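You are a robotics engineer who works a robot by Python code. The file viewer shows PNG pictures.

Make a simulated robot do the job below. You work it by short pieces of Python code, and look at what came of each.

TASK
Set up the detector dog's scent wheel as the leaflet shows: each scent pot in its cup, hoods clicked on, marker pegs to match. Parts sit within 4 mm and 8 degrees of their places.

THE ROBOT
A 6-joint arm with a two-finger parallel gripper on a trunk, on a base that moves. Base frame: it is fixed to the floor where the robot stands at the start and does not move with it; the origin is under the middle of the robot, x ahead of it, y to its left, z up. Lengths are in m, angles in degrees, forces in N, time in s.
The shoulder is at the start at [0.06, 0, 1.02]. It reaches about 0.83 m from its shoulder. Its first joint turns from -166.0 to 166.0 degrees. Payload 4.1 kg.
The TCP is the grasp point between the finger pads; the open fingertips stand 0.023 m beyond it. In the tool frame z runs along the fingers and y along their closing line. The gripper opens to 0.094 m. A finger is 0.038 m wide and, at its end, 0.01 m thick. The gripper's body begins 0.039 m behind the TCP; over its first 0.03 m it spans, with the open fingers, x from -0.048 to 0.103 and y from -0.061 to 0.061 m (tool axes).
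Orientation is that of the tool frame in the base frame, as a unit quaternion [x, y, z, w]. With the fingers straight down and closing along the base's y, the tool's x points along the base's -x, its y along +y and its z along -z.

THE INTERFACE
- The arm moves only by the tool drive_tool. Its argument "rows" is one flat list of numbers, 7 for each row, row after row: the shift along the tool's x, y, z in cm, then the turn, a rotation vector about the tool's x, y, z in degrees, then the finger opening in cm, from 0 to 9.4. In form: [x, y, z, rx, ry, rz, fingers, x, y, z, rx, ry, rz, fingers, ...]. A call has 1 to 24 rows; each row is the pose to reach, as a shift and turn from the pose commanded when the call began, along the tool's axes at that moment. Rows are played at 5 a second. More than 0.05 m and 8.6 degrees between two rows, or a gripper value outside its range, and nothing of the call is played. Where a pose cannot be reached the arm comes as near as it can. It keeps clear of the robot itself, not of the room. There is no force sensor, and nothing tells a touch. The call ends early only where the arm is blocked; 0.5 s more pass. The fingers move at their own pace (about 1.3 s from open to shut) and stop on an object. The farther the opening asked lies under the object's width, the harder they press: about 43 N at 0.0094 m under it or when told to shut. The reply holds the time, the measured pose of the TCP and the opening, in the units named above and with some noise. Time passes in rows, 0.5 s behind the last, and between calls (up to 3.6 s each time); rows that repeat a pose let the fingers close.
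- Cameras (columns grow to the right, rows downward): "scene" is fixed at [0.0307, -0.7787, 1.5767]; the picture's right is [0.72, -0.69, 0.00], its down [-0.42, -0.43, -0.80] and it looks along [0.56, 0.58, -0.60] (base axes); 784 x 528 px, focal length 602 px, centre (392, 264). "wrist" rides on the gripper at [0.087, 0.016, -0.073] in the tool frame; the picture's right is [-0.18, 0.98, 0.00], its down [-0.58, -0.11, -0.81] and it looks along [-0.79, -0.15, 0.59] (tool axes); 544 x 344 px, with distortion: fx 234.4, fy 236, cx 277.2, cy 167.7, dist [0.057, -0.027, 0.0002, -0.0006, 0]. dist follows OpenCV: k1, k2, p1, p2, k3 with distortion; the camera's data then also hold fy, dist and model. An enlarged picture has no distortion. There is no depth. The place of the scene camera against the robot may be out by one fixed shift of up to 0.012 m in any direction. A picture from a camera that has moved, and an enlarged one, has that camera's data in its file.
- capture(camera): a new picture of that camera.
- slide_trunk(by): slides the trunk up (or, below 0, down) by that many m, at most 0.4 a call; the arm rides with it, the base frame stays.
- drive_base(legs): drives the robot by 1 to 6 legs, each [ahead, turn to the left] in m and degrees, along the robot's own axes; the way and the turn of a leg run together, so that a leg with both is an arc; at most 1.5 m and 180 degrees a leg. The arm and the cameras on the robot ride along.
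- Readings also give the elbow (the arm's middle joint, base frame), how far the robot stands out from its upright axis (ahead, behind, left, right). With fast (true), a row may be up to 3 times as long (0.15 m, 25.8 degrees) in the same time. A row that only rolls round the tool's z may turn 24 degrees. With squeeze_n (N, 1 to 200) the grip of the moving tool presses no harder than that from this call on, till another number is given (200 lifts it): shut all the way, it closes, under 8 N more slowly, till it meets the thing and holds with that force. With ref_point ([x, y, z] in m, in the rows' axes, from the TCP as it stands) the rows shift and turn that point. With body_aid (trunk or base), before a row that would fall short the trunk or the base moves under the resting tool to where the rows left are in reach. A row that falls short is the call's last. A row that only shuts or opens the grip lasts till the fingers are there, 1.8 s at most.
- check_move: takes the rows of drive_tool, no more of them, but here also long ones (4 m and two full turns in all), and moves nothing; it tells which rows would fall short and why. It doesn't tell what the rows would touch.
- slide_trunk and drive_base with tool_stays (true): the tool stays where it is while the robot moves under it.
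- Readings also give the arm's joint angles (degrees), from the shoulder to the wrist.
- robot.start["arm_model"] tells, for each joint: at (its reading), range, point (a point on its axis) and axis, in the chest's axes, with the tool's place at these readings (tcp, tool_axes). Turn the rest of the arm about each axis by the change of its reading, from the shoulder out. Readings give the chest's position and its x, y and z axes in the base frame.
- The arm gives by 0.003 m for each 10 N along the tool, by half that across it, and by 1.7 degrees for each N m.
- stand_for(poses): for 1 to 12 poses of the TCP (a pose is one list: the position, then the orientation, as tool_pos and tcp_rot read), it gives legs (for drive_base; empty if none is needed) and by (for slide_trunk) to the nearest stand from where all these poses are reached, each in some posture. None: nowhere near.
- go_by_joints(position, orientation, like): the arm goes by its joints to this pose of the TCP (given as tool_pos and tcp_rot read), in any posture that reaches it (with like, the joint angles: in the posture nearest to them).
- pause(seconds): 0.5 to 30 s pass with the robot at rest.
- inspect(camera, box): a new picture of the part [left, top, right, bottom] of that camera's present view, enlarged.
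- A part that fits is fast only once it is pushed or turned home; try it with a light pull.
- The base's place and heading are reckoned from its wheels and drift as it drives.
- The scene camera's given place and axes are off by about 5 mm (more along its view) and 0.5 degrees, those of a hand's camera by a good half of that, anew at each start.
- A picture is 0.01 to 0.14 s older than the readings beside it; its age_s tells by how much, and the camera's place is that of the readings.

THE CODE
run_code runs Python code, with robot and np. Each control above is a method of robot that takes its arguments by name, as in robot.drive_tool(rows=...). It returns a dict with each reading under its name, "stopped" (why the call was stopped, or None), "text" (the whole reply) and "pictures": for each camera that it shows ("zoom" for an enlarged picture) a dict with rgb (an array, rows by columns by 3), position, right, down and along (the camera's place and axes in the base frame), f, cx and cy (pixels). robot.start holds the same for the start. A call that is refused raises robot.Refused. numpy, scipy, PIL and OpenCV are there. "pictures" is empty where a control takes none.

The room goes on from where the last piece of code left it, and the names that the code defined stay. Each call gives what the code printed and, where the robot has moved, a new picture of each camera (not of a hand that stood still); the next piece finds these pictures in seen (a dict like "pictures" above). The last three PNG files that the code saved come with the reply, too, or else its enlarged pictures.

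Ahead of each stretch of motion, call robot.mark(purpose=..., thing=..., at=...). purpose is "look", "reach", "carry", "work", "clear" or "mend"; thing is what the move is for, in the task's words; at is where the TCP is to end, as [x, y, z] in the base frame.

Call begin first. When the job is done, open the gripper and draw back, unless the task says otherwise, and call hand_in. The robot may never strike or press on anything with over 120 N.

Request:
begin()

```text
The code runs in /workdir/runs/start0.
t: 0.0
tool_pos: [0.4218, -0.0835, 1.1668]
tcp_rot: [0.0, 1.0, 0.0, 0.0]
opening: 0.0942
joint angles: [13.1, -0.7, 0.0, 94.9, 0.0, 85.8, -13.0]
elbow: [0.0925, -0.0084, 1.3324]
trunk travel left (down, up): [-0.45, 0.14]
robot x, y, heading: [-0.0004, 0.0, 0.1]
stands out: [0.47, 0.255, 0.274, 0.268]
chest position: [-0.0007, -0.0007, 1.0197]
chest axes: [[1.0, 0.0, 0.0], [0.0, 1.0, 0.0], [0.0, 0.0, 1.0]]
at 0 s; pictures: scene, wrist
```

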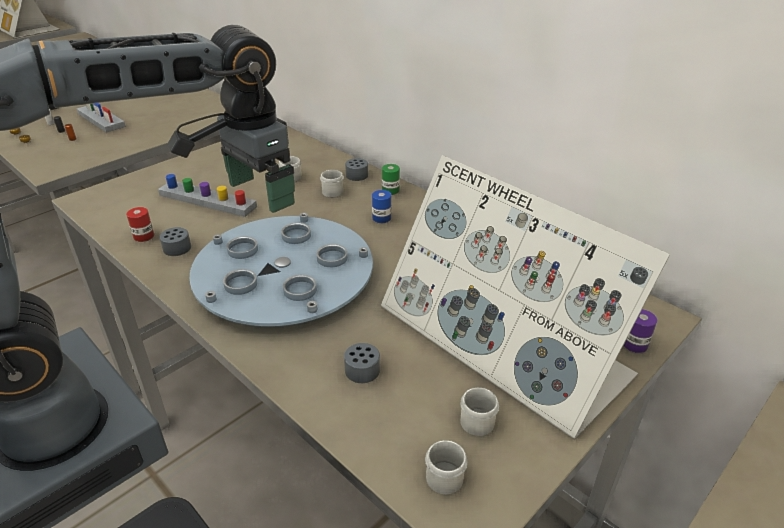

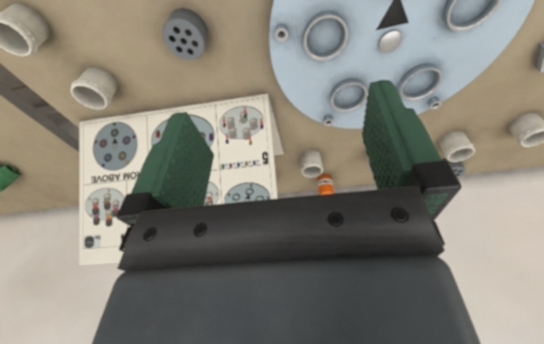

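```python
from PIL import Image
import numpy as np, json
print(robot.start.keys())
print(robot.start['arm_model'])
for k,v in robot.start['pictures'].items(): print(k,{a:b for a,b in v.items() if a!='rgb'})
def zoom(cam,box,name):
    r=robot.inspect(camera=cam,box=box)
    p=r['pictures']['zoom']
    Image.fromarray(p['rgb']).save(name)
    return p
z1=zoom('scene',[380,145,680,440],'z1.png')
print(z1['rgb'].shape,{a:b for a,b in z1.items() if a!='rgb'})
z2=zoom('scene',[410,170,550,290],'z2.png')
z3=zoom('scene',[500,210,670,350],'z3.png')
```

```text
dict_keys(['stopped', 'text', 't', 'tool_pos', 'tcp_rot', 'opening', 'joint angles', 'elbow', 'trunk travel left (down, up)', 'robot x, y, heading', 'stands out', 'chest position', 'chest axes', 'pictures', 'arm_model'])
{'at': [13.06, -0.65, 0.0, 94.86, -0.02, 85.77, -13.01], 'range': [[-164.0, 164.0], [-84.0, 118.0], [0.0, 0.0], [2.0, 147.0], [-164.0, 164.0], [-115.0, 115.0], [-172.0, 172.0]], 'point': [[0.06, 0.0, -0.1608], [0.06, 0.0, 0.0001], [0.059, 0.0002, 0.0937], [0.0918, -0.0074, 0.3126], [0.1992, -0.0323, 0.3408], [0.4217, -0.084, 0.324], [0.4217, -0.084, 0.254]], 'axis': [[0.0, 0.0, -1.0], [0.226, 0.9741, 0.0], [0.0, 0.0, 0.0], [0.226, 0.9741, 0.0], [0.9715, -0.2254, -0.0734], [0.2259, 0.9741, -0.0003], [0.0003, -0.0004, -1.0]], 'slides': [False, False, False, False, False, False, False], 'tcp': [0.4217, -0.084, 0.147], 'tool_axes': [[-1.0, 0.0008, -0.0003], [0.0008, 1.0, -0.0004], [0.0003, -0.0004, -1.0]]}
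scene {'position': array([ 0.0307, -0.7787,  1.5767]), 'right': array([ 0.7208, -0.6932,  0.    ]), 'down': array([-0.4151, -0.4316, -0.8009]), 'along': array([ 0.5551,  0.5772, -0.5989]), 'f': 601.5, 'cx': 392.0, 'cy': 264.0, 'age_s': 0.075}
wrist {'position': array([ 0.3353, -0.0662,  1.24  ]), 'right': array([1.852e-01, 9.827e-01, 5.000e-04]), 'down': array([ 0.5805, -0.1098,  0.8068]), 'along': array([ 0.7929, -0.1492, -0.5909]), 'f': 234.4, 'cx': 277.2, 'cy': 167.7, 'fy': 236.0, 'dist': array([ 0.057 , -0.027 ,  0.0002, -0.0006,  0.    ]), 'model': 'radial', 'age_s': 0.039}
(528, 784, 3) {'position': array([ 0.0307, -0.7787,  1.5767]), 'right': array([ 0.7208, -0.6932,  0.    ]), 'down': array([-0.4151, -0.4316, -0.8009]), 'along': array([ 0.5551,  0.5772, -0.5989]), 'f': 1076.5, 'cx': 145.0, 'cy': 213.0, 'age_s': 0.075}
at 0 s; pictures: z1.png, z2.png, z3.png
```

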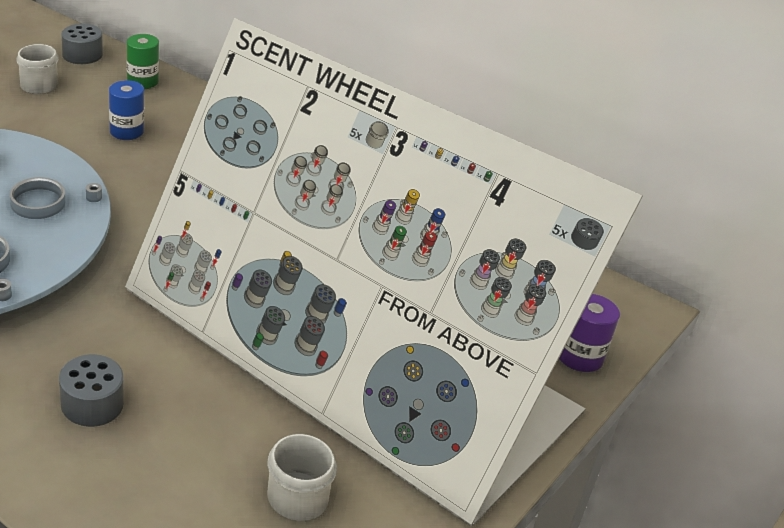

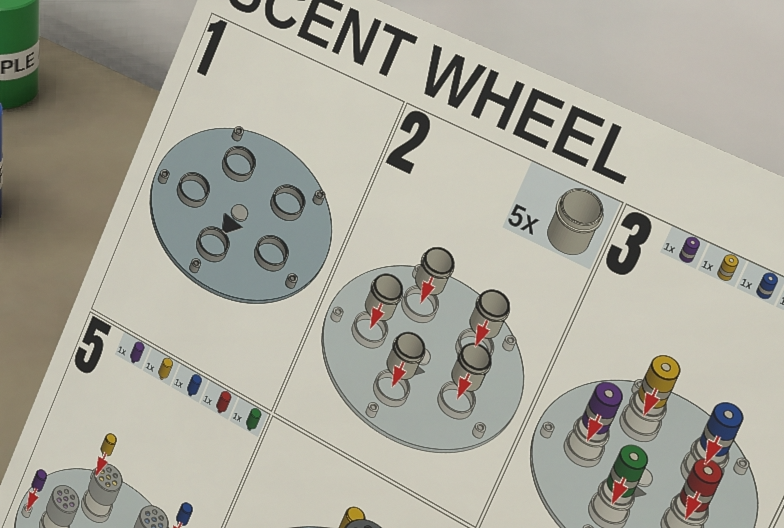

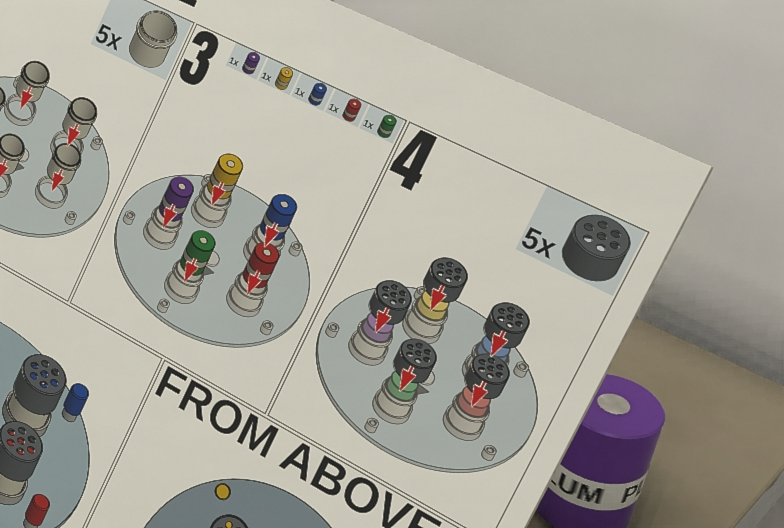

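```python
z4=zoom('scene',[490,300,630,420],'z1.png')
z5=zoom('scene',[380,240,520,370],'z2.png')
z6=zoom('scene',[110,130,420,340],'z3.png')
```

```text
at 0 s; pictures: z1.png, z2.png, z3.png
```

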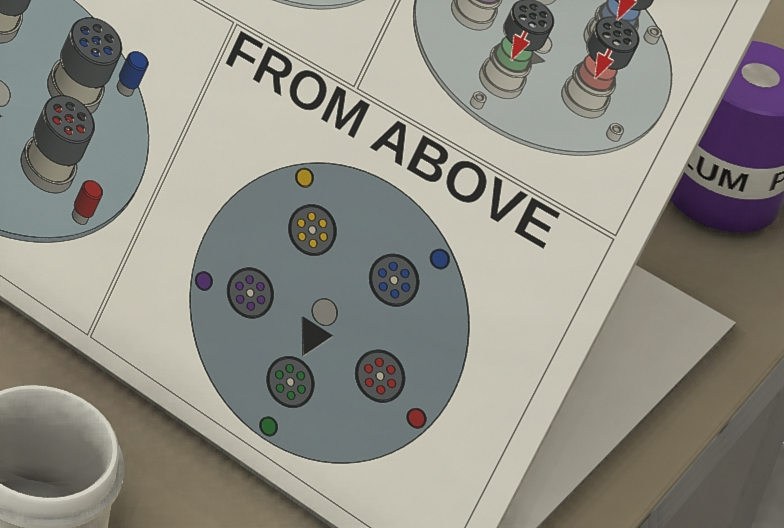

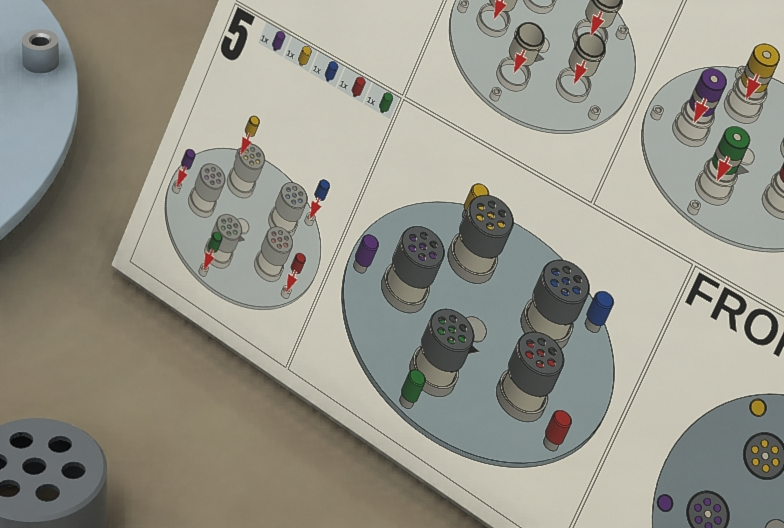

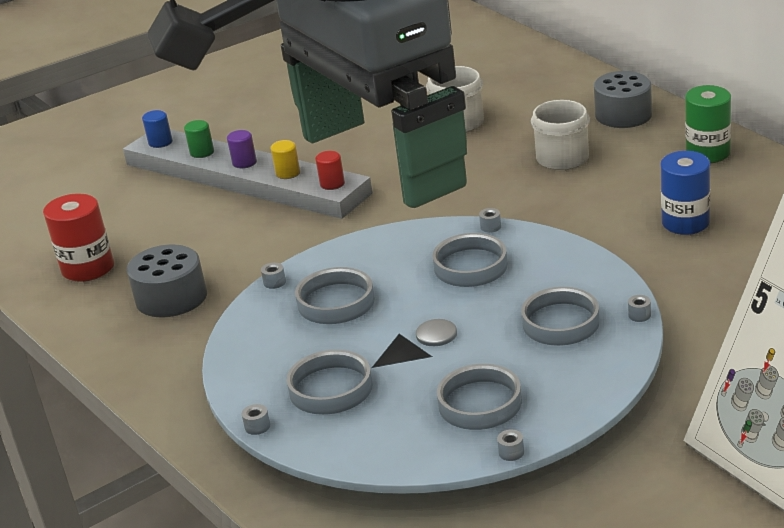

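```python
z7=zoom('scene',[270,135,410,235],'z1.png')
z8=zoom('scene',[115,160,265,265],'z2.png')
z9=zoom('scene',[320,330,530,500],'z3.png')
```

```text
at 0 s; pictures: z1.png, z2.png, z3.png
```

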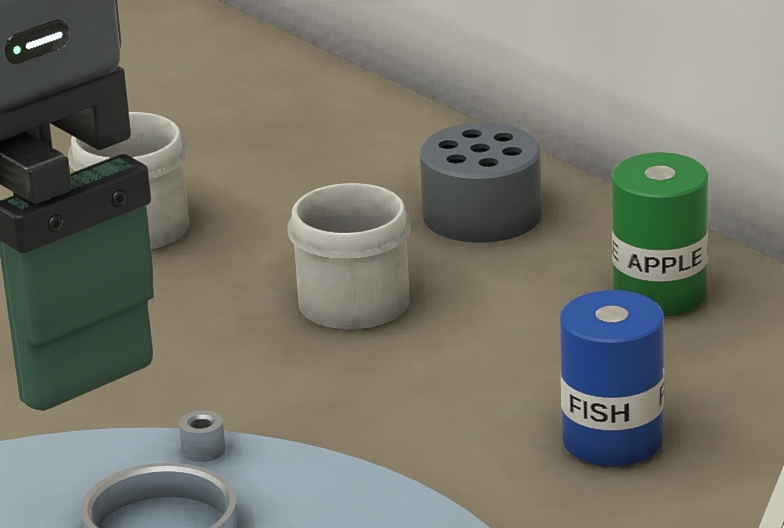

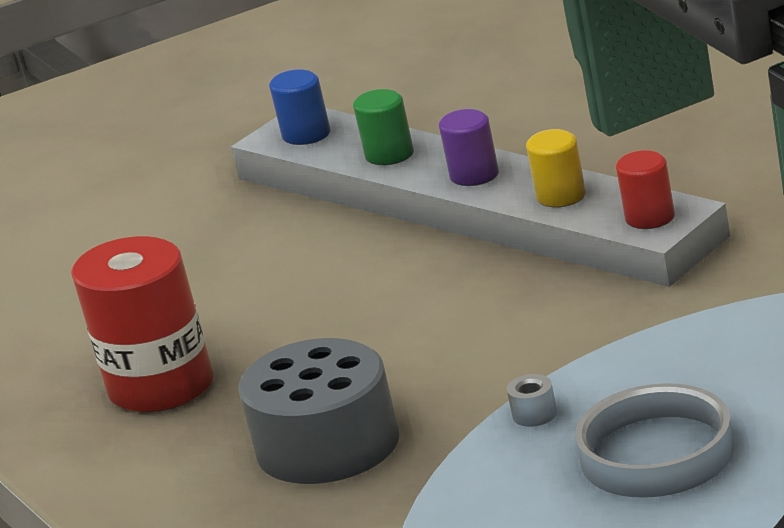

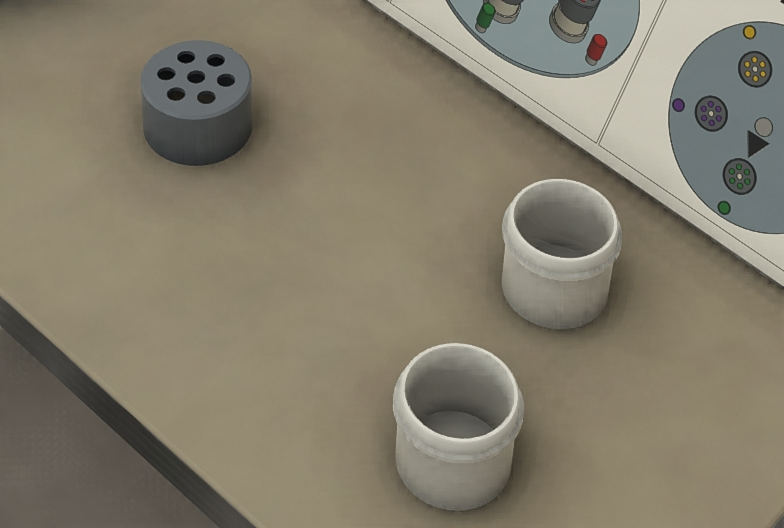

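```python
w1=zoom('wrist',[0,0,544,344],'z1.png')
w2=zoom('wrist',[260,0,544,220],'z2.png')
w3=zoom('wrist',[0,0,280,220],'z3.png')
```

```text
at 0 s; pictures: z1.png, z2.png, z3.png
```

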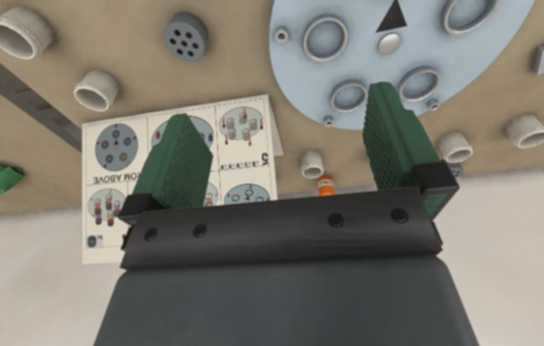

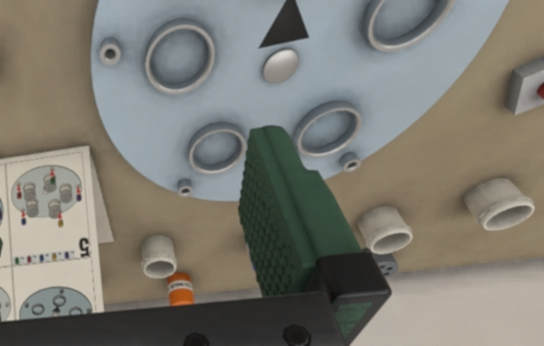

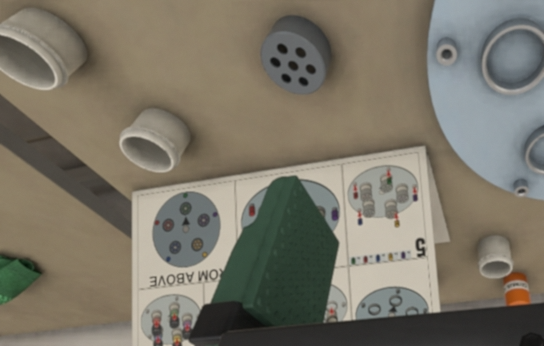

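```python
import cv2
from scipy.spatial.transform import Rotation as Rot
from scipy.optimize import least_squares
def ray(p,u,v):
    if 'dist' in p and p.get('dist') is not None:
        K=np.array([[p['f'],0,p['cx']],[0,p.get('fy',p['f']),p['cy']],[0,0,1]])
        x,y=cv2.undistortPoints(np.array([[[u,v]]],float),K,np.array(p['dist']))[0,0]
    else:
        x=(u-p['cx'])/p['f'];y=(v-p['cy'])/p.get('fy',p['f'])
    d=p['right']*x+p['down']*y+p['along']
    return np.array(p['position']),d/np.linalg.norm(d)
def onz(p,u,v,z):
    o,d=ray(p,u,v);return o+d*(z-o[2])/d[2]
def tri(obs):
    A=np.zeros((3,3));b=np.zeros(3);L=[]
    for p,u,v in obs:
        o,d=ray(p,u,v);M=np.eye(3)-np.outer(d,d);A+=M;b+=M@o;L.append((o,M))
    X=np.linalg.solve(A,b)
    return X,[round(float(np.linalg.norm(M@(X-o))),4) for o,M in L]
np.set_printoptions(precision=4,suppress=True,linewidth=160)
print('hub',tri([(z6,436,330),(w2,281,66)]))
print('sock near',tri([(z6,510,438),(w2,110,53)]))
print('sock right',tri([(z6,639,301),(w2,184,189)]))
print('sock far',tri([(z6,490,214),(w2,351,164)]))
print('hood',tri([(z9,196,77),(w3,293,66)]))
print('cup1',tri([(z9,561,219),(w3,149,148)]))
print('cup2',tri([(z9,458,391),(w3,27,56)]))
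print('cup3',tri([(z7,349,208),(w2,388,241)]))
print('cup4',tri([(z7,128,137),(w2,505,214)]))
print({k:v for k,v in w2.items() if k!='rgb'})
```

```text
hub (array([0.549 , 0.0745, 0.8577]), [0.0033, 0.0033])
sock near (array([ 0.4971, -0.0904,  0.8763]), [0.0028, 0.0028])
sock right (array([ 0.677 , -0.0265,  0.8772]), [0.0047, 0.0047])
sock far (array([0.6812, 0.1759, 0.8672]), [0.006, 0.006])
hood (array([ 0.4841, -0.2397,  0.8679]), [0.0034, 0.0034])
cup1 (array([ 0.5359, -0.4413,  0.8812]), [0.0011, 0.0011])
cup2 (array([ 0.4281, -0.4717,  0.8809]), [0.0003, 0.0003])
cup3 (array([0.836 , 0.2693, 0.877 ]), [0.0073, 0.0073])
cup4 (array([0.8145, 0.4142, 0.8678]), [0.0073, 0.0073])
{'position': array([ 0.3353, -0.0662,  1.24  ]), 'right': array([0.1852, 0.9827, 0.0005]), 'down': array([ 0.5805, -0.1098,  0.8068]), 'along': array([ 0.7929, -0.1492, -0.5909]), 'f': 375.3, 'cx': 103.5, 'cy': 262.6, 'age_s': 0.039}
at 0 s; pictures: none, as the robot has not moved
```

```python
S=robot.start['pictures']['scene']
for n,(u,v) in dict(tab_near_left=(54,201),tab_far_right=(700,321),leaf_bl=(382,305),leaf_br=(577,437),foot=(637,374),plum=(637,343),red=(141,235),hoodA=(176,247),blue=(381,217),green=(390,189),hoodB=(357,175),cupA=(331,191),hoodC=(362,371),cup1=(478,422),cup2=(445,478)).items():
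    print(n,onz(S,u,v,0.83))
print('leaf top',tri([(S,669,255),(robot.start['pictures']['wrist'],79,265)]))
print('leaf bl',tri([(S,382,305),(robot.start['pictures']['wrist'],268,94)]))
print('leaf br',tri([(S,577,437),(robot.start['pictures']['wrist'],79,122)]))
W0=robot.start['pictures']['wrist']
print('cup5',onz(w2,158,268,0.875),'orange',onz(w2,181,279,0.83))
a1=zoom('scene',[185,205,315,293],'z1.png')
a2=zoom('scene',[255,205,385,293],'z2.png')
a3=zoom('scene',[195,250,325,338],'z3.png')
```

```text
tab_near_left [0.3113 0.6885 0.83  ]
tab_far_right [ 1.0098 -0.578   0.83  ]
leaf_bl [ 0.619  -0.1396  0.83  ]
leaf_br [ 0.6227 -0.5627  0.83  ]
foot [ 0.8049 -0.5624  0.83  ]
plum [ 0.8729 -0.5261  0.83  ]
red [0.3963 0.4038 0.83  ]
hoodA [0.4298 0.3076 0.83  ]
blue [0.8304 0.0895 0.83  ]
green [0.9351 0.1689 0.83  ]
hoodB [0.9238 0.2804 0.83  ]
cupA [0.8231 0.263  0.83  ]
hoodC [ 0.4792 -0.2399  0.83  ]
cup1 [ 0.5374 -0.4422  0.83  ]
cup2 [ 0.4286 -0.4724  0.83  ]
leaf top (array([ 0.7638, -0.5613,  1.1022]), [0.0061, 0.0061])
leaf bl (array([ 0.6228, -0.1397,  0.8325]), [0.0046, 0.0046])
leaf br (array([ 0.6166, -0.5658,  0.8418]), [0.0026, 0.0026])
cup5 [ 0.8572 -0.0713  0.875 ] orange [ 0.9674 -0.0301  0.83  ]
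at 0 s; pictures: z1.png, z2.png, z3.png
```

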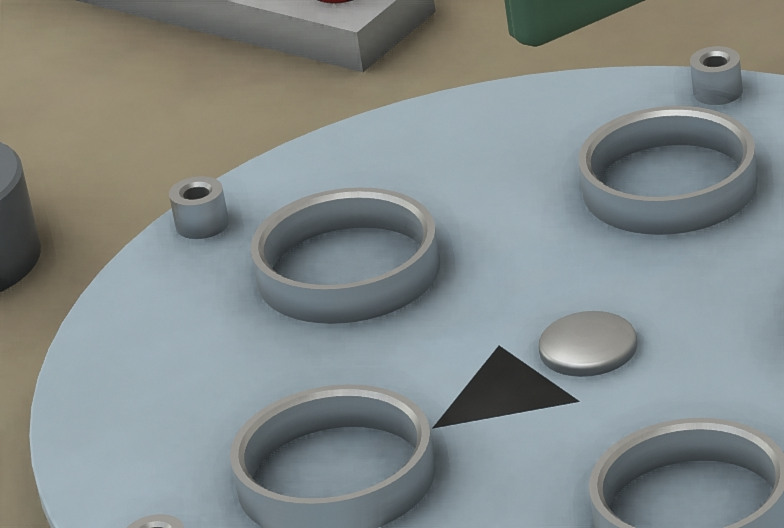

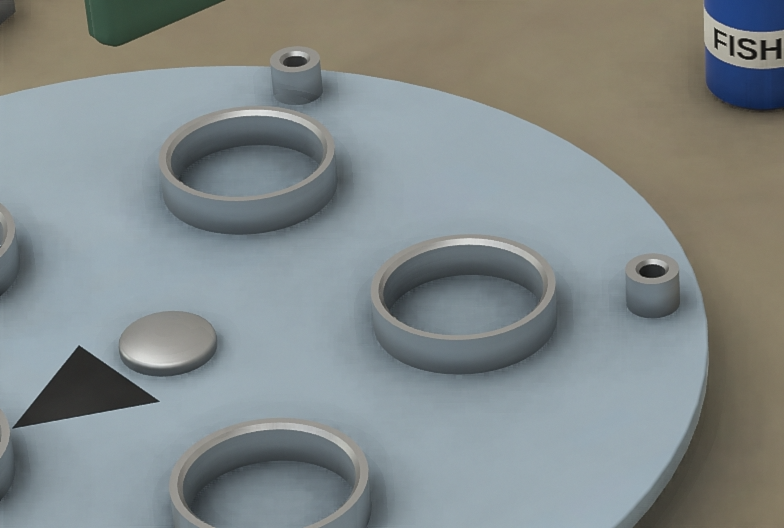

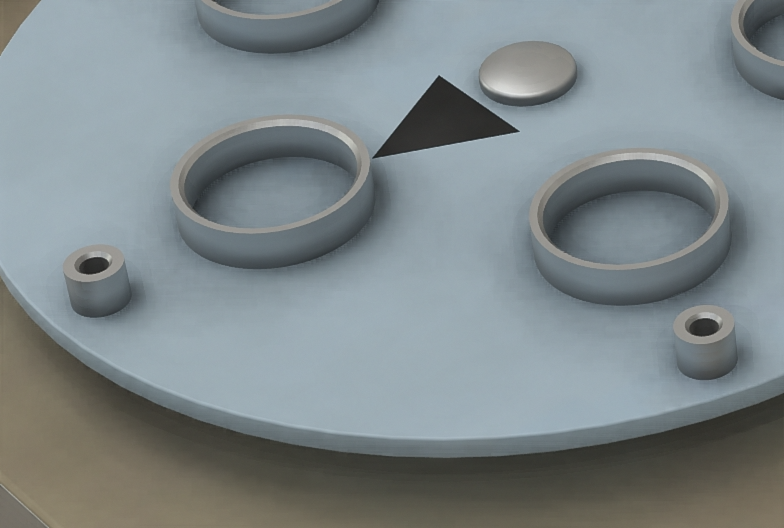

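```python
b1=zoom('scene',[0,180,420,528],'z1.png')
b2=zoom('scene',[460,280,784,528],'z2.png')
b3=zoom('scene',[0,0,330,230],'z3.png')
for P in [[0.93,0.28,0.86],[0.86,-0.07,0.87],[0.87,-0.53,0.87],[0.83,0.41,0.87],[0.43,-0.47,0.87],[0.40,0.40,0.87],[0.68,0.17,0.9]]:
    r=robot.stand_for(poses=[P+[0,1,0,0]])
    print(P,r['text'] if r else r)
```

```text
[0.93, 0.28, 0.86] legs: [[0.0, 36.9], [0.375, 0.0], [0.0, -36.9]]
by: -0.1
[0.86, -0.07, 0.87] legs: [[0.3, 0.0]]
by: -0.1
[0.87, -0.53, 0.87] legs: [[0.0, -31.0], [0.4373, 0.0], [0.0, 46.0]]
by: -0.1
[0.83, 0.41, 0.87] legs: [[0.0, 36.9], [0.375, 0.0], [0.0, -36.9]]
by: -0.1
[0.43, -0.47, 0.87] legs: [[0.0, -45.0], [0.1061, 0.0], [0.0, 45.0]]
by: 0.0
[0.4, 0.4, 0.87] legs: []
by: 0.0
[0.68, 0.17, 0.9] legs: [[0.15, 0.0]]
by: 0.1
at 0 s; pictures: scene, wrist, z1.png, z2.png, z3.png
```

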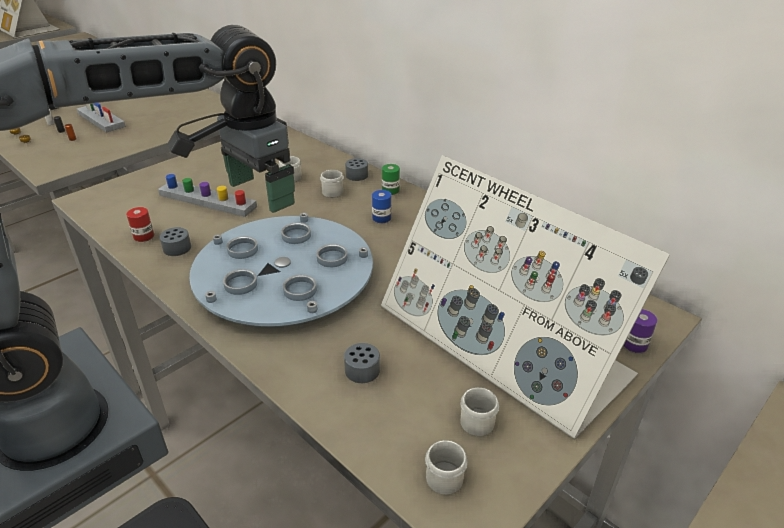

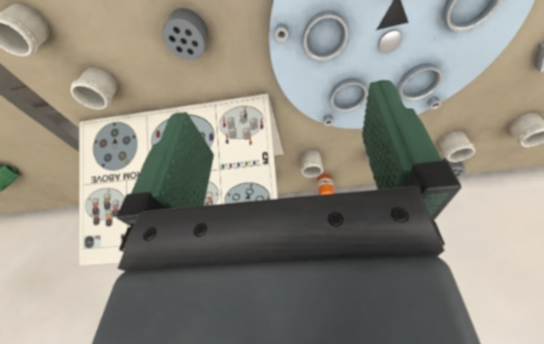

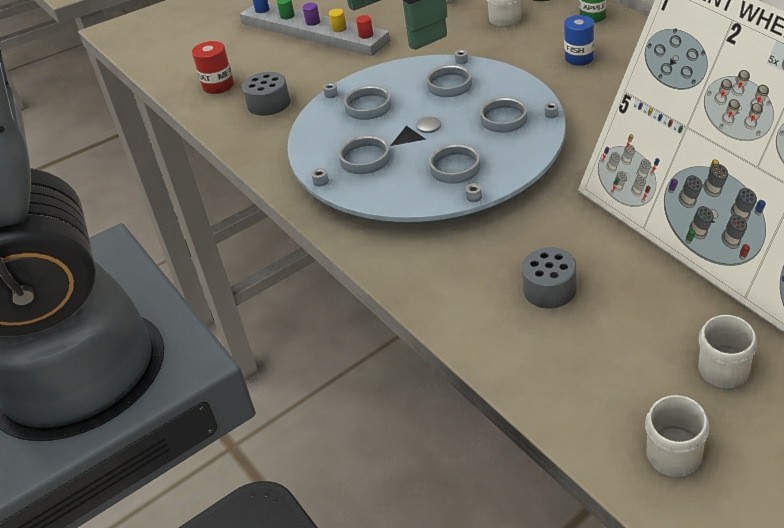

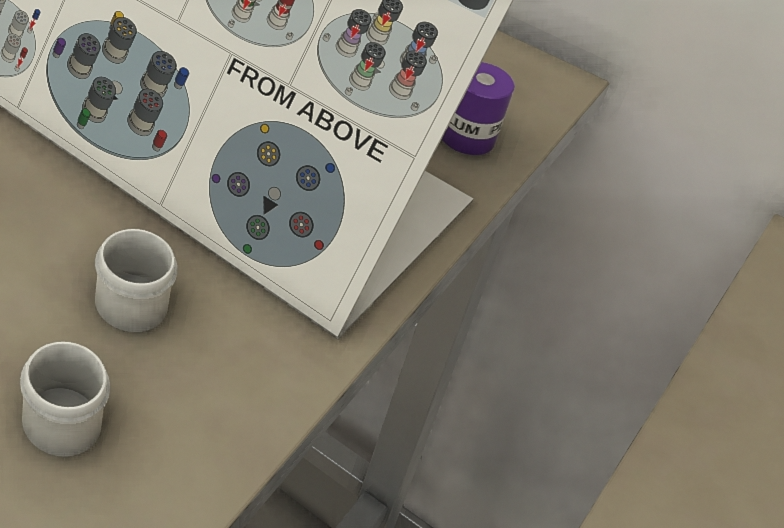

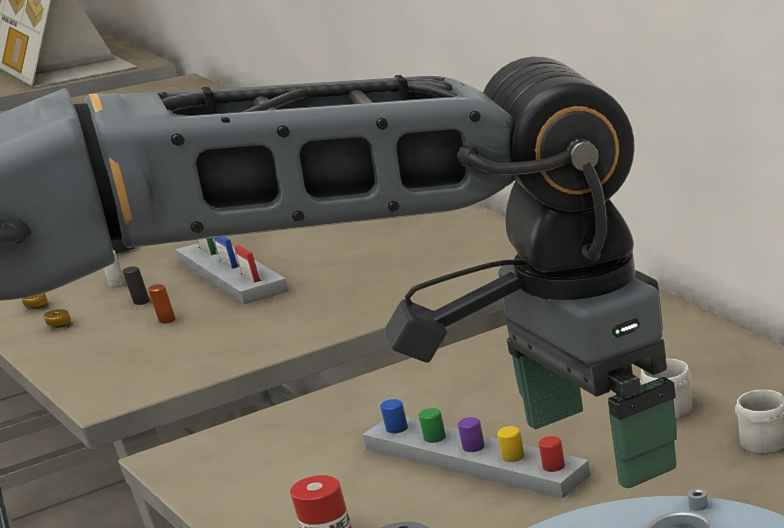

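```python
for z in [0.80,0.83,0.86]:
    print(z,'plat FR',onz(b1,238,368,z),'FL',onz(b1,122,225,z),'side',onz(b1,0,495,z))
for z in [0.7,0.74,0.78]:
    print(z,'plat FR bottom',onz(b1,254,413,z))
for z in [0.2,0.3,0.4]:
    print(z,'base corner',onz(b1,275,483,z),onz(b1,318,527,z),onz(b1,185,527,z))
print('leg foot',onz(b1,250,378,0))
print('edge',onz(b1,80,33,.83),onz(b1,615,527,.83),onz(b2,232,527,.83),onz(b2,607,84,.83))
print('right table',onz(b2,583,527,.83),onz(b2,775,213,.83))
print('left table',onz(b3,85,428,.83),onz(b3,500,298,.83))
c1=zoom('scene',[0,280,260,528],'z1.png')
```

```text
0.8 plat FR [ 0.1878 -0.0745  0.8   ] FL [0.1865 0.2313 0.8   ] side [-0.0383 -0.0579  0.8   ]
0.83 plat FR [ 0.1817 -0.1017  0.83  ] FL [0.1804 0.1923 0.83  ] side [-0.0357 -0.0858  0.83  ]
0.86 plat FR [ 0.1757 -0.1289  0.86  ] FL [0.1744 0.1533 0.86  ] side [-0.033  -0.1136  0.86  ]
0.7 plat FR bottom [ 0.1917 -0.0553  0.7   ]
0.74 plat FR bottom [ 0.1844 -0.0883  0.74  ]
0.78 plat FR bottom [ 0.177  -0.1213  0.78  ]
0.2 base corner [0.2434 0.2065 0.2   ] [0.255 0.089 0.2  ] [0.1027 0.2354 0.2   ]
0.3 base corner [0.228 0.135 0.3  ] [0.2387 0.0259 0.3   ] [0.0975 0.1618 0.3   ]
0.4 base corner [0.2125 0.0634 0.4   ] [ 0.2224 -0.0371  0.4   ] [0.0922 0.0881 0.4   ]
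leg foot [ 0.3557  0.6088 -0.    ]
edge [0.3077 0.6869 0.83  ] [ 0.3368 -0.4855  0.83  ] [ 0.4491 -0.5939  0.83  ] [ 1.0152 -0.5774  0.83  ]
right table [ 0.6045 -0.7433  0.83  ] [ 0.962  -0.7321  0.83  ]
left table [0.3068 0.7913 0.83  ] [0.8108 0.775  0.83  ]
at 0 s; pictures: z1.png
```

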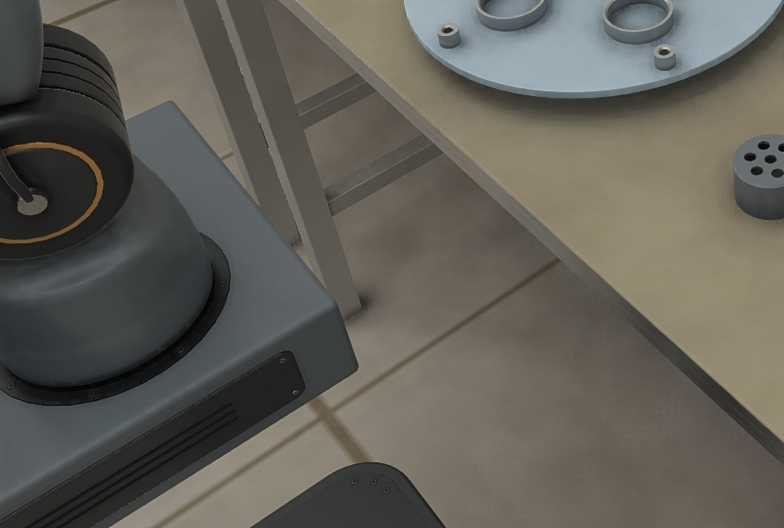

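```python
lib = r'''
import numpy as np, cv2
from PIL import Image, ImageDraw
from scipy.spatial.transform import Rotation as Rot
from scipy.optimize import least_squares
from scipy.ndimage import map_coordinates, gaussian_filter
def camR(p): 
    R=np.array([p['right'],p['down'],p['along']],float).T
    U,_,Vt=np.linalg.svd(R); return U@Vt
def proj(p,X):
    X=np.atleast_2d(X); c=(X-p['position'])@camR(p)
    x=c[:,0]/c[:,2]; y=c[:,1]/c[:,2]
    if p.get('dist') is not None:
        k1,k2,p1,p2,k3=p['dist']; r2=x*x+y*y; g=1+k1*r2+k2*r2*r2+k3*r2**3
        x,y=x*g+2*p1*x*y+p2*(r2+2*x*x), y*g+p1*(r2+2*y*y)+2*p2*x*y
    return np.c_[p['f']*x+p['cx'],p.get('fy',p['f'])*y+p['cy']]
def rays(p,uv):
    uv=np.atleast_2d(np.array(uv,float))
    if p.get('dist') is not None:
        K=np.array([[p['f'],0,p['cx']],[0,p.get('fy',p['f']),p['cy']],[0,0,1]])
        xy=cv2.undistortPoints(uv[:,None,:],K,np.array(p['dist']))[:,0]
    else: xy=np.c_[(uv[:,0]-p['cx'])/p['f'],(uv[:,1]-p['cy'])/p.get('fy',p['f'])]
    d=np.c_[xy,np.ones(len(xy))]@camR(p).T
    return d/np.linalg.norm(d,axis=1)[:,None]
def plane(p,uv,z):
    d=rays(p,uv); o=np.array(p['position']); return o+d*((z-o[2])/d[:,2])[:,None]
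def circ(c,r,a): return np.c_[c[0]+r*np.cos(a),c[1]+r*np.sin(a),np.full(len(a),c[2])]
def edgepts(p,c,r,w=6,n=90,arc=None,sig=1.0,minc=2.0,mask=None):
    a=np.linspace(0,2*np.pi,n,endpoint=False) if arc is None else np.radians(np.linspace(arc[0],arc[1],n))
    q=proj(p,circ(c,r,a)); q2=proj(p,circ(c,r,a+1e-3)); t=q2-q; t/=np.linalg.norm(t,axis=1)[:,None]; nn=np.c_[t[:,1],-t[:,0]]
    key='_g%.1f'%sig
    if key not in p: p[key]=gaussian_filter(p['rgb'].astype(np.float32),(sig,sig,0))
    im=p[key]; H,Wd=im.shape[:2]; s=np.arange(-w-1,w+1.01,0.25); out=[]
    for i in range(len(a)):
        P=q[i]+s[:,None]*nn[i]
        if P[:,0].min()<2 or P[:,1].min()<2 or P[:,0].max()>Wd-3 or P[:,1].max()>H-3: continue
        pr=np.mean([np.stack([map_coordinates(im[...,k],[P[:,1]+e*t[i,1]-PO,P[:,0]+e*t[i,0]-PO],order=1) for k in range(3)],1) for e in (-1.5,0,1.5)],0)
        if mask is not None and mask(pr): continue
        g=np.linalg.norm(pr[4:]-pr[:-4],axis=1); ss=s[2:-2]
        j=np.argmax(g*np.exp(-0.5*(ss/(w*1.0))**2))
        while 0<j<len(g)-1 and g[j]<max(g[j-1],g[j+1]): j+= 1 if g[j+1]>g[j-1] else -1
        if j==0 or j==len(g)-1 or g[j]<minc: continue
        den=g[j-1]-2*g[j]+g[j+1]; o=0.5*(g[j-1]-g[j+1])/den if den<0 else 0
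        out.append(q[i]+(ss[j]+o*0.25)*nn[i])
    return np.array(out).reshape(-1,2)
PO=0.0
def cres(p,uv,c,r):
    # pixel distance of points from the projected horizontal circle
    X=plane(p,uv,c[2]); a=np.arctan2(X[:,1]-c[1],X[:,0]-c[0])
    q=proj(p,circ(c,r,a)); t=proj(p,circ(c,r,a+1e-3))-q; t/=np.linalg.norm(t,axis=1)[:,None]
    d=uv-q; return d[:,0]*t[:,1]-d[:,1]*t[:,0]
def fitcirc(p,c,r,ws=(8,4,2.5),free='xyr',**kw):
    c=np.array(c,float)
    for w in ws:
        uv=edgepts(p,c,r,w=w,**kw)
        if len(uv)<8: return None
        def un(x):
            cc=c.copy(); rr=r; i=0
            for ch in free:
                if ch=='r': rr=r+x[i]*1e-3
                else: cc['xyz'.index(ch)]+=x[i]*1e-3
                i+=1
            return cc,rr
        s=least_squares(lambda x:cres(p,uv,*un(x)),np.zeros(len(free)),loss='cauchy',f_scale=max(0.5,w/5))
        c,r=un(s.x)
    e=cres(p,uv,c,r); ok=abs(e)<1.2
    return dict(c=c,r=r,uv=uv[ok],rms=float(np.sqrt(np.mean(e[ok]**2))),n=int(ok.sum()),N=len(uv),p=p)
def overlay(p,circles=(),pts=(),name=None,scale=1,lines=()):
    im=Image.fromarray(p['rgb']).convert('RGB')
    if scale!=1: im=im.resize((int(im.width*scale),int(im.height*scale)),Image.BICUBIC)
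    d=ImageDraw.Draw(im)
    for c,r in circles:
        q=(proj(p,circ(c,r,np.linspace(0,2*np.pi,49)))+0.5-PO)*scale-0.5
        for u,v in q: d.point((round(u),round(v)),fill=(255,0,255)); d.point((round(u)+1,round(v)),fill=(255,0,255))
    for L in lines:
        q=(proj(p,np.array(L))+0.5-PO)*scale-0.5; d.line([tuple(x) for x in q],fill=(255,255,0))
    for uv in pts:
        for u,v in (np.atleast_2d(uv)+0.5-PO)*scale-0.5: d.point((round(u),round(v)),fill=(255,0,0))
    if name: im.save(name)
    return im
def sheet(ims,name,cols=3,w=392):
    ims=[i.resize((w,int(i.height*w/i.width)),Image.LANCZOS) if i.width!=w else i for i in ims]; h=max(i.height for i in ims); rows=(len(ims)+cols-1)//cols
    S=Image.new('RGB',(w*cols,h*rows))
    for k,i in enumerate(ims): S.paste(i,((k%cols)*w,(k//cols)*h))
    S.save(name)
'''
open('lib.py','w').write(lib); exec(lib)
AM=robot.start['arm_model']
def fk(q):
    T=np.eye(4); pts=[]
    for i in range(7):
        ax=np.array(AM['axis'][i]); pt=np.array(AM['point'][i])
        pts.append((T@np.r_[pt,1])[:3])
        if np.linalg.norm(ax)<0.5: continue
        R=Rot.from_rotvec(ax/np.linalg.norm(ax)*np.radians(q[i]-AM['at'][i])).as_matrix()
        M=np.eye(4);M[:3,:3]=R;M[:3,3]=pt-R@pt;T=T@M
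    return (T@np.r_[AM['tcp'],1])[:3],T[:3,:3]@np.array(AM['tool_axes']).T,np.array(pts)
print(fk(robot.start['joint angles'])[:2])
def zat(cam,u,v,k=6):
    W,H=(784,528) if cam=='scene' else (544,344)
    w,h=W/k,H/k
    l=min(max(u-w/2,0),W-w);t=min(max(v-h/2,0),H-h)
    return robot.inspect(camera=cam,box=[int(round(l)),int(round(t)),int(round(l))+int(w),int(round(t))+int(h)])['pictures']['zoom']
ringpx=dict(green=(240,280),red=(300,286),blue=(332,253),yellow=(296,231),purple=(242,245))
sockpx=dict(green=(210.6,293.6),red=(311.8,304),blue=(363.3,249.5),yellow=(303.7,215),purple=(217.6,236.7))
F0={};ims=[]
for n,(u,v) in ringpx.items():
    p=zat('scene',u,v); f=fitcirc(p,plane(S,(u,v),0.87)[0],0.0305,ws=(10,4,2.5)); F0['ring_'+n]=f
    print(n,f['c'],round(f['r'],5),f['rms'],f['n'],f['N'],p['f']); ims.append(overlay(p,pts=[f['uv']]).crop((242,164,542,364)))
for n,(u,v) in sockpx.items():
    p=zat('scene',u,v); f=fitcirc(p,plane(S,(u,v),0.87)[0],0.009,ws=(5,3,2),n=50); F0['sock_'+n]=f
    print(n,f['c'],round(f['r'],5),f['rms'],f['n'],f['N']); ims.append(overlay(p,pts=[f['uv']]).crop((317,214,467,314)))
sheet(ims,'z1.png',cols=3,w=450)
```

```text
(array([ 0.4213, -0.0841,  0.1471]), array([[-1.    ,  0.0017,  0.    ],
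       [ 0.0017,  1.    ,  0.    ],
       [-0.    ,  0.    , -1.    ]]))
green [0.4432 0.0667 0.87  ] 0.02743 0.46583851451562547 62 85 3608.8
red [ 0.5142 -0.026   0.87  ] 0.02746 0.4642085854214504 61 87 3608.8
blue [0.623  0.0116 0.87  ] 0.02726 0.41148814190437527 63 86 3608.8
yellow [0.6194 0.1272 0.87  ] 0.02709 0.4129035949010495 66 86 3608.8
purple [0.5084 0.1614 0.87  ] 0.02716 0.46937773821485795 67 86 3608.8
green [0.3812 0.0686 0.87  ] 0.00908 0.2158977468334107 49 50
red [ 0.4984 -0.0842  0.87  ] 0.00907 0.13529866215809394 50 50
blue [ 0.6774 -0.0223  0.87  ] 0.00901 0.19368758894384003 48 50
yellow [0.6711 0.1678 0.87  ] 0.00901 0.14100776992440478 50 50
purple [0.4886 0.2242 0.87  ] 0.00903 0.21766826877633988 48 50
at 0 s; pictures: z1.png
```

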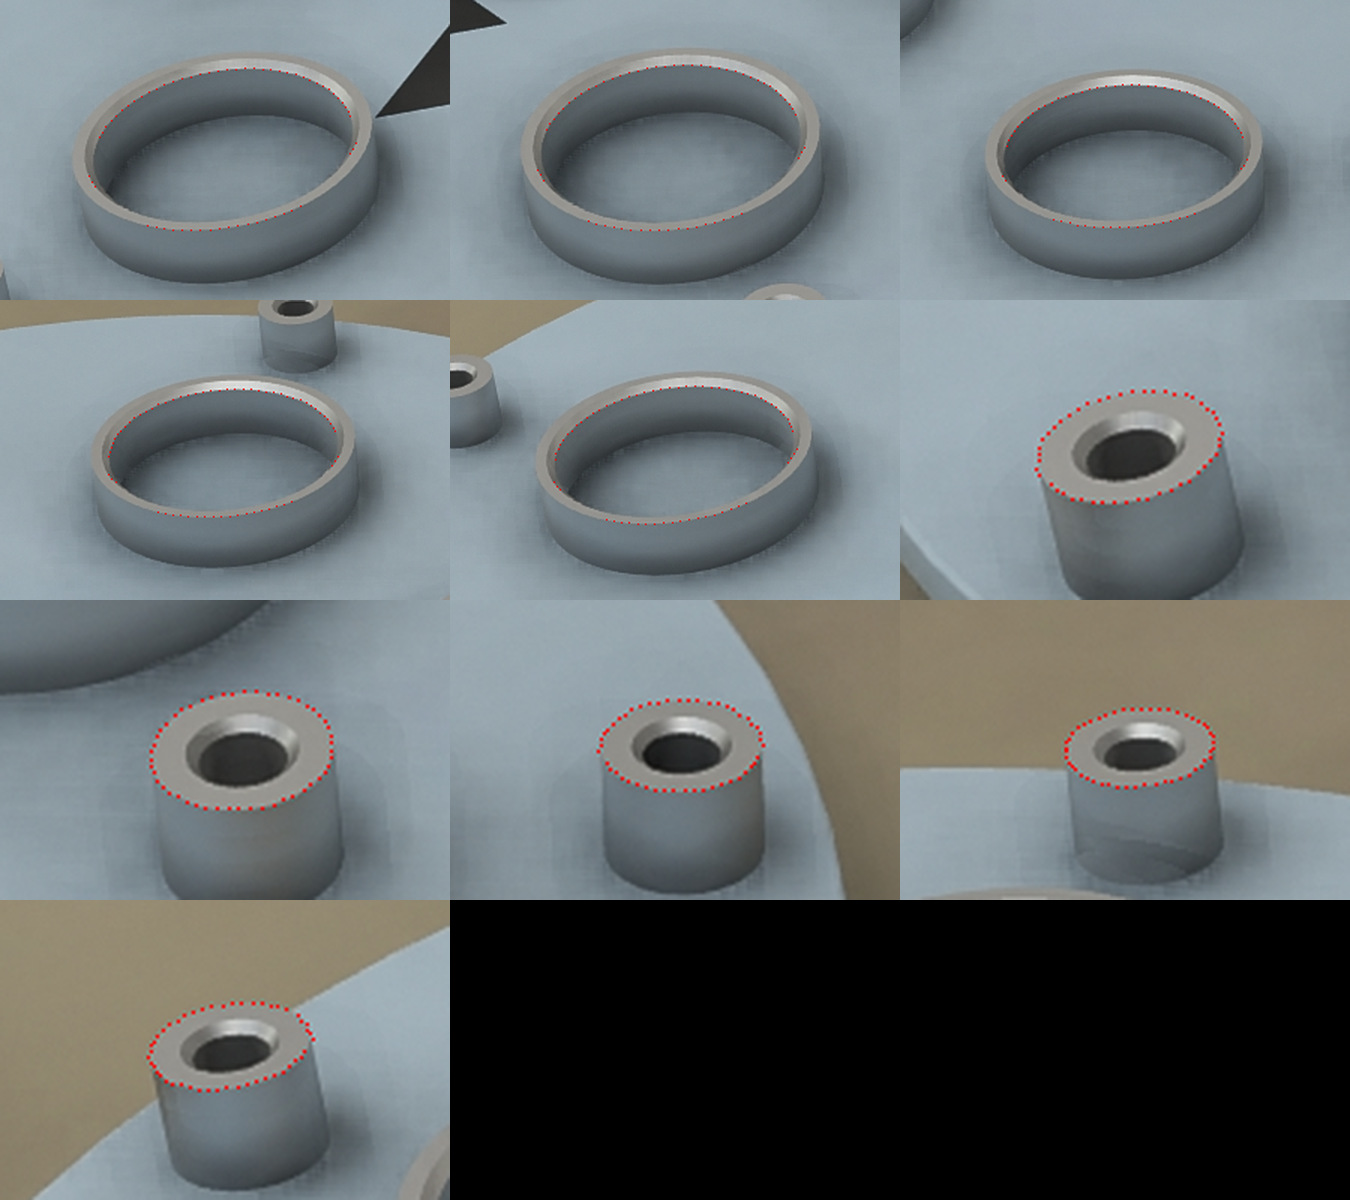

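```python
names=['green','red','blue','yellow','purple']
P=np.array([F0['sock_'+n]['c'][:2] for n in names])
def pent(x): 
    a=x[3]+np.arange(5)*2*np.pi/5; return np.c_[x[0]+x[2]*np.cos(a),x[1]+x[2]*np.sin(a)]
s=least_squares(lambda x:(pent(x)-P).ravel(),[.54,.07,.16,np.pi]); print(s.x,np.degrees(s.x[3]),s.fun.reshape(-1,2)*1000)
wx=s.x
ims=[]
for i,n in enumerate(names):
    p=F0['ring_'+n]['p']; c=np.r_[pent([wx[0],wx[1],0.098,wx[3]])[i],0.869]
    c[:2]=F0['ring_'+n]['c'][:2]+[0.0015,0.0025]
    f=fitcirc(p,c,0.0295,ws=(3,2,1.5),sig=0.7); F0['ring_'+n]=f
    print(n,f['c'],round(f['r'],5),f['rms'],f['n'],f['N'],np.linalg.norm(f['c'][:2]-wx[:2])); ims.append(overlay(p,pts=[f['uv']]).crop((242,164,542,364)))
sheet(ims,'z1.png',cols=3,w=450)
items=dict(cup1=((479.5,398.5),.88,.0235),cup2=((446,454.5),.88,.0235),cup3=((332,174.5),.88,.0235),hoodC=((362.5,354.5),.868,.027),hoodA=((174.5,234.5),.868,.027),hoodB=((357,163),.868,.027),
  red=((137.5,212),.892,.02),blue=((381.5,194),.892,.02),green=((391.5,167.5),.892,.02))
ims=[]
for n,((u,v),z,r) in items.items():
    p=zat('scene',u,v+8); f=fitcirc(p,plane(S,(u,v),z)[0],r,ws=(8,4,2)); F0[n]=f
    print(n,f['c'],round(f['r'],5),round(f['rms'],2),f['n'],f['N']); ims.append(overlay(p,pts=[f['uv']]).crop((222,94,562,474)))
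sheet(ims,'z2.png',cols=5,w=340)
```

```text
[0.5434 0.0708 0.162  3.1648] 181.331015147673 [[ 0.1863 -1.5189]
 [-1.4755 -0.2001]
 [-0.8338  0.9403]
 [ 1.0286  1.2862]
 [ 1.0944 -0.5075]]
green [0.4445 0.0696 0.869 ] 0.02928 0.46041523315146715 57 68 0.09885867818706456
red [ 0.5158 -0.0234  0.869 ] 0.02928 0.4327458230409661 57 66 0.09815377936445395
blue [0.6249 0.0143 0.869 ] 0.02918 0.4454620998788905 59 67 0.09921730631802772
yellow [0.6211 0.1302 0.869 ] 0.02913 0.46530749259356424 61 69 0.09782113089066403
purple [0.5099 0.1644 0.869 ] 0.02915 0.4400234099235878 58 68 0.09941312853160408
cup1 [ 0.5374 -0.4412  0.88  ] 0.02424 0.52 57 79
cup2 [ 0.4296 -0.4713  0.88  ] 0.02434 0.55 54 73
cup3 [0.8228 0.255  0.88  ] 0.02387 0.41 78 87
hoodC [ 0.4802 -0.2402  0.868 ] 0.02773 0.4 61 68
hoodA [0.428  0.2967 0.868 ] 0.02918 0.36 85 89
hoodB [0.9182 0.2734 0.868 ] 0.02893 0.38 85 90
red [0.3994 0.3945 0.892 ] 0.02208 0.37 87 89
blue [0.8285 0.0846 0.892 ] 0.02203 0.26 88 89
green [0.9316 0.1625 0.892 ] 0.02189 0.35 86 88
at 0 s; pictures: z1.png, z2.png
```

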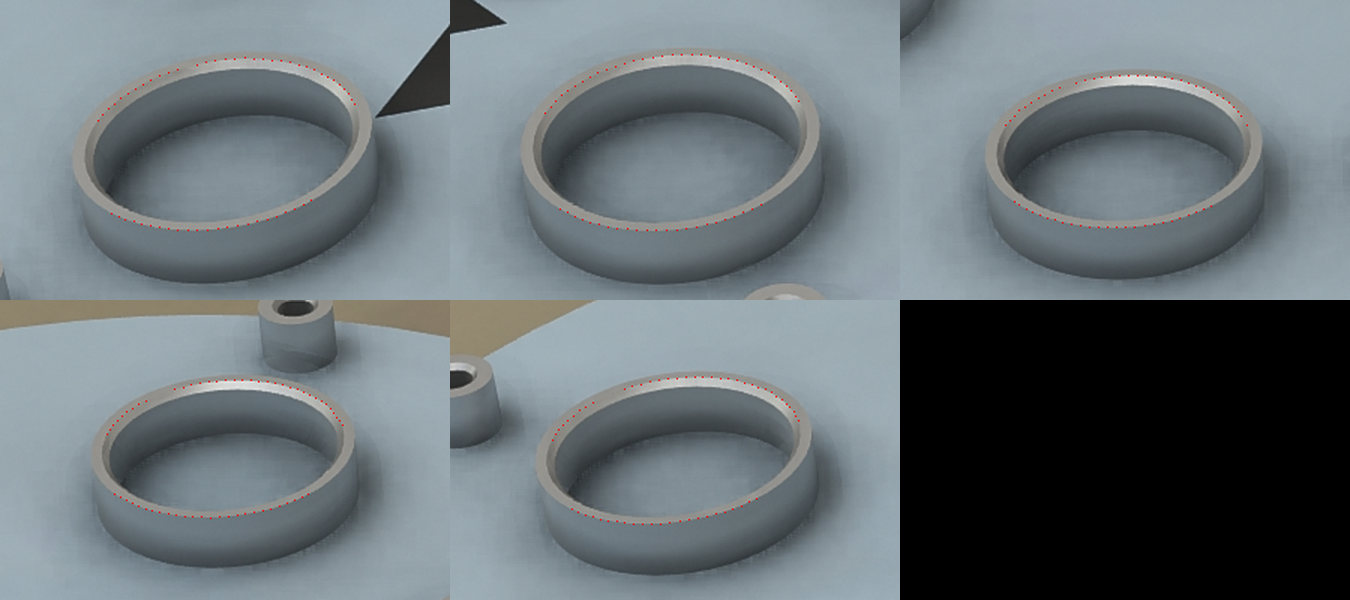

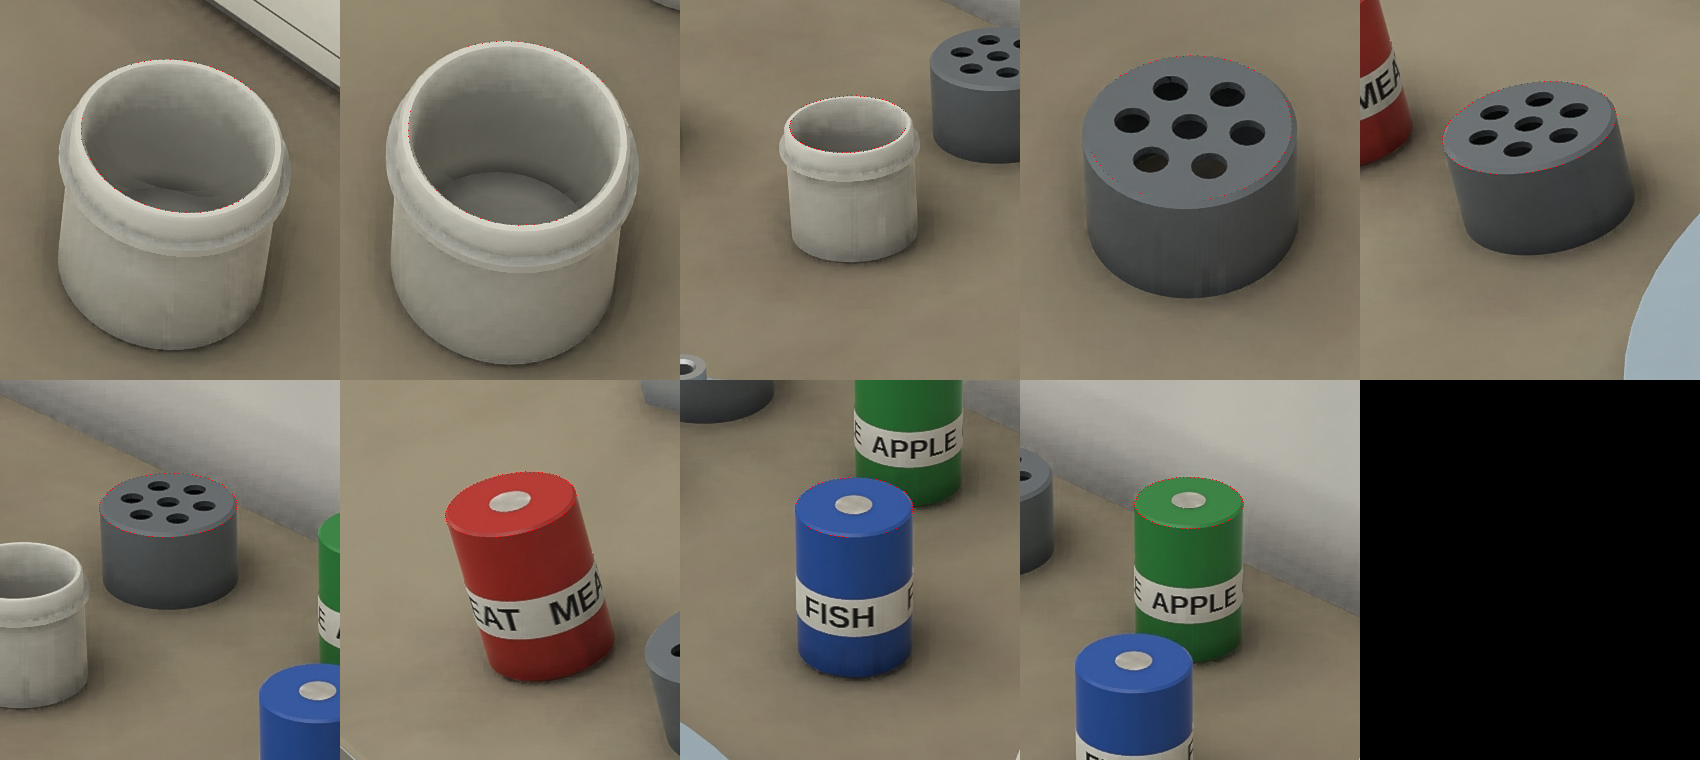

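```python
ims=[];G0={}
for n,(u,v) in dict(sock_red=(282,34),sock_blue=(328,120),sock_yellow=(435,103),hub=(390,42),hoodC=(184,41),cup1=(91,92),cup2=(14,36),cup5=(313,167),cup3=(460,153)).items():
    p=zat('wrist',u,v); G0[n]=p; ims.append(overlay(p))
    print(n,p['f'],p['cx'],p['cy'],p['position'])
sheet(ims,'z1.png',cols=3,w=544)
pf=zoom('scene',[205,110,325,215],'z2.png')
```

```text
sock_red 1432.6 242.7 974.1 [ 0.3353 -0.0662  1.24  ]
sock_blue 1428.7 -35.1 462.7 [ 0.3353 -0.0662  1.24  ]
sock_yellow 1446.7 -681.0 564.8 [ 0.3353 -0.0662  1.24  ]
hub 1452.4 -412.3 932.8 [ 0.3353 -0.0662  1.24  ]
hoodC 1449.8 835.7 937.9 [ 0.3353 -0.0662  1.24  ]
cup1 1457.3 1397.5 631.7 [ 0.3353 -0.0662  1.24  ]
cup2 1400.8 1628.5 940.9 [ 0.3353 -0.0662  1.24  ]
cup5 1423.6 55.9 179.8 [ 0.3353 -0.0662  1.24  ]
cup3 1453.0 -835.6 264.8 [ 0.3353 -0.0662  1.24  ]
at 0 s; pictures: z1.png, z2.png
```

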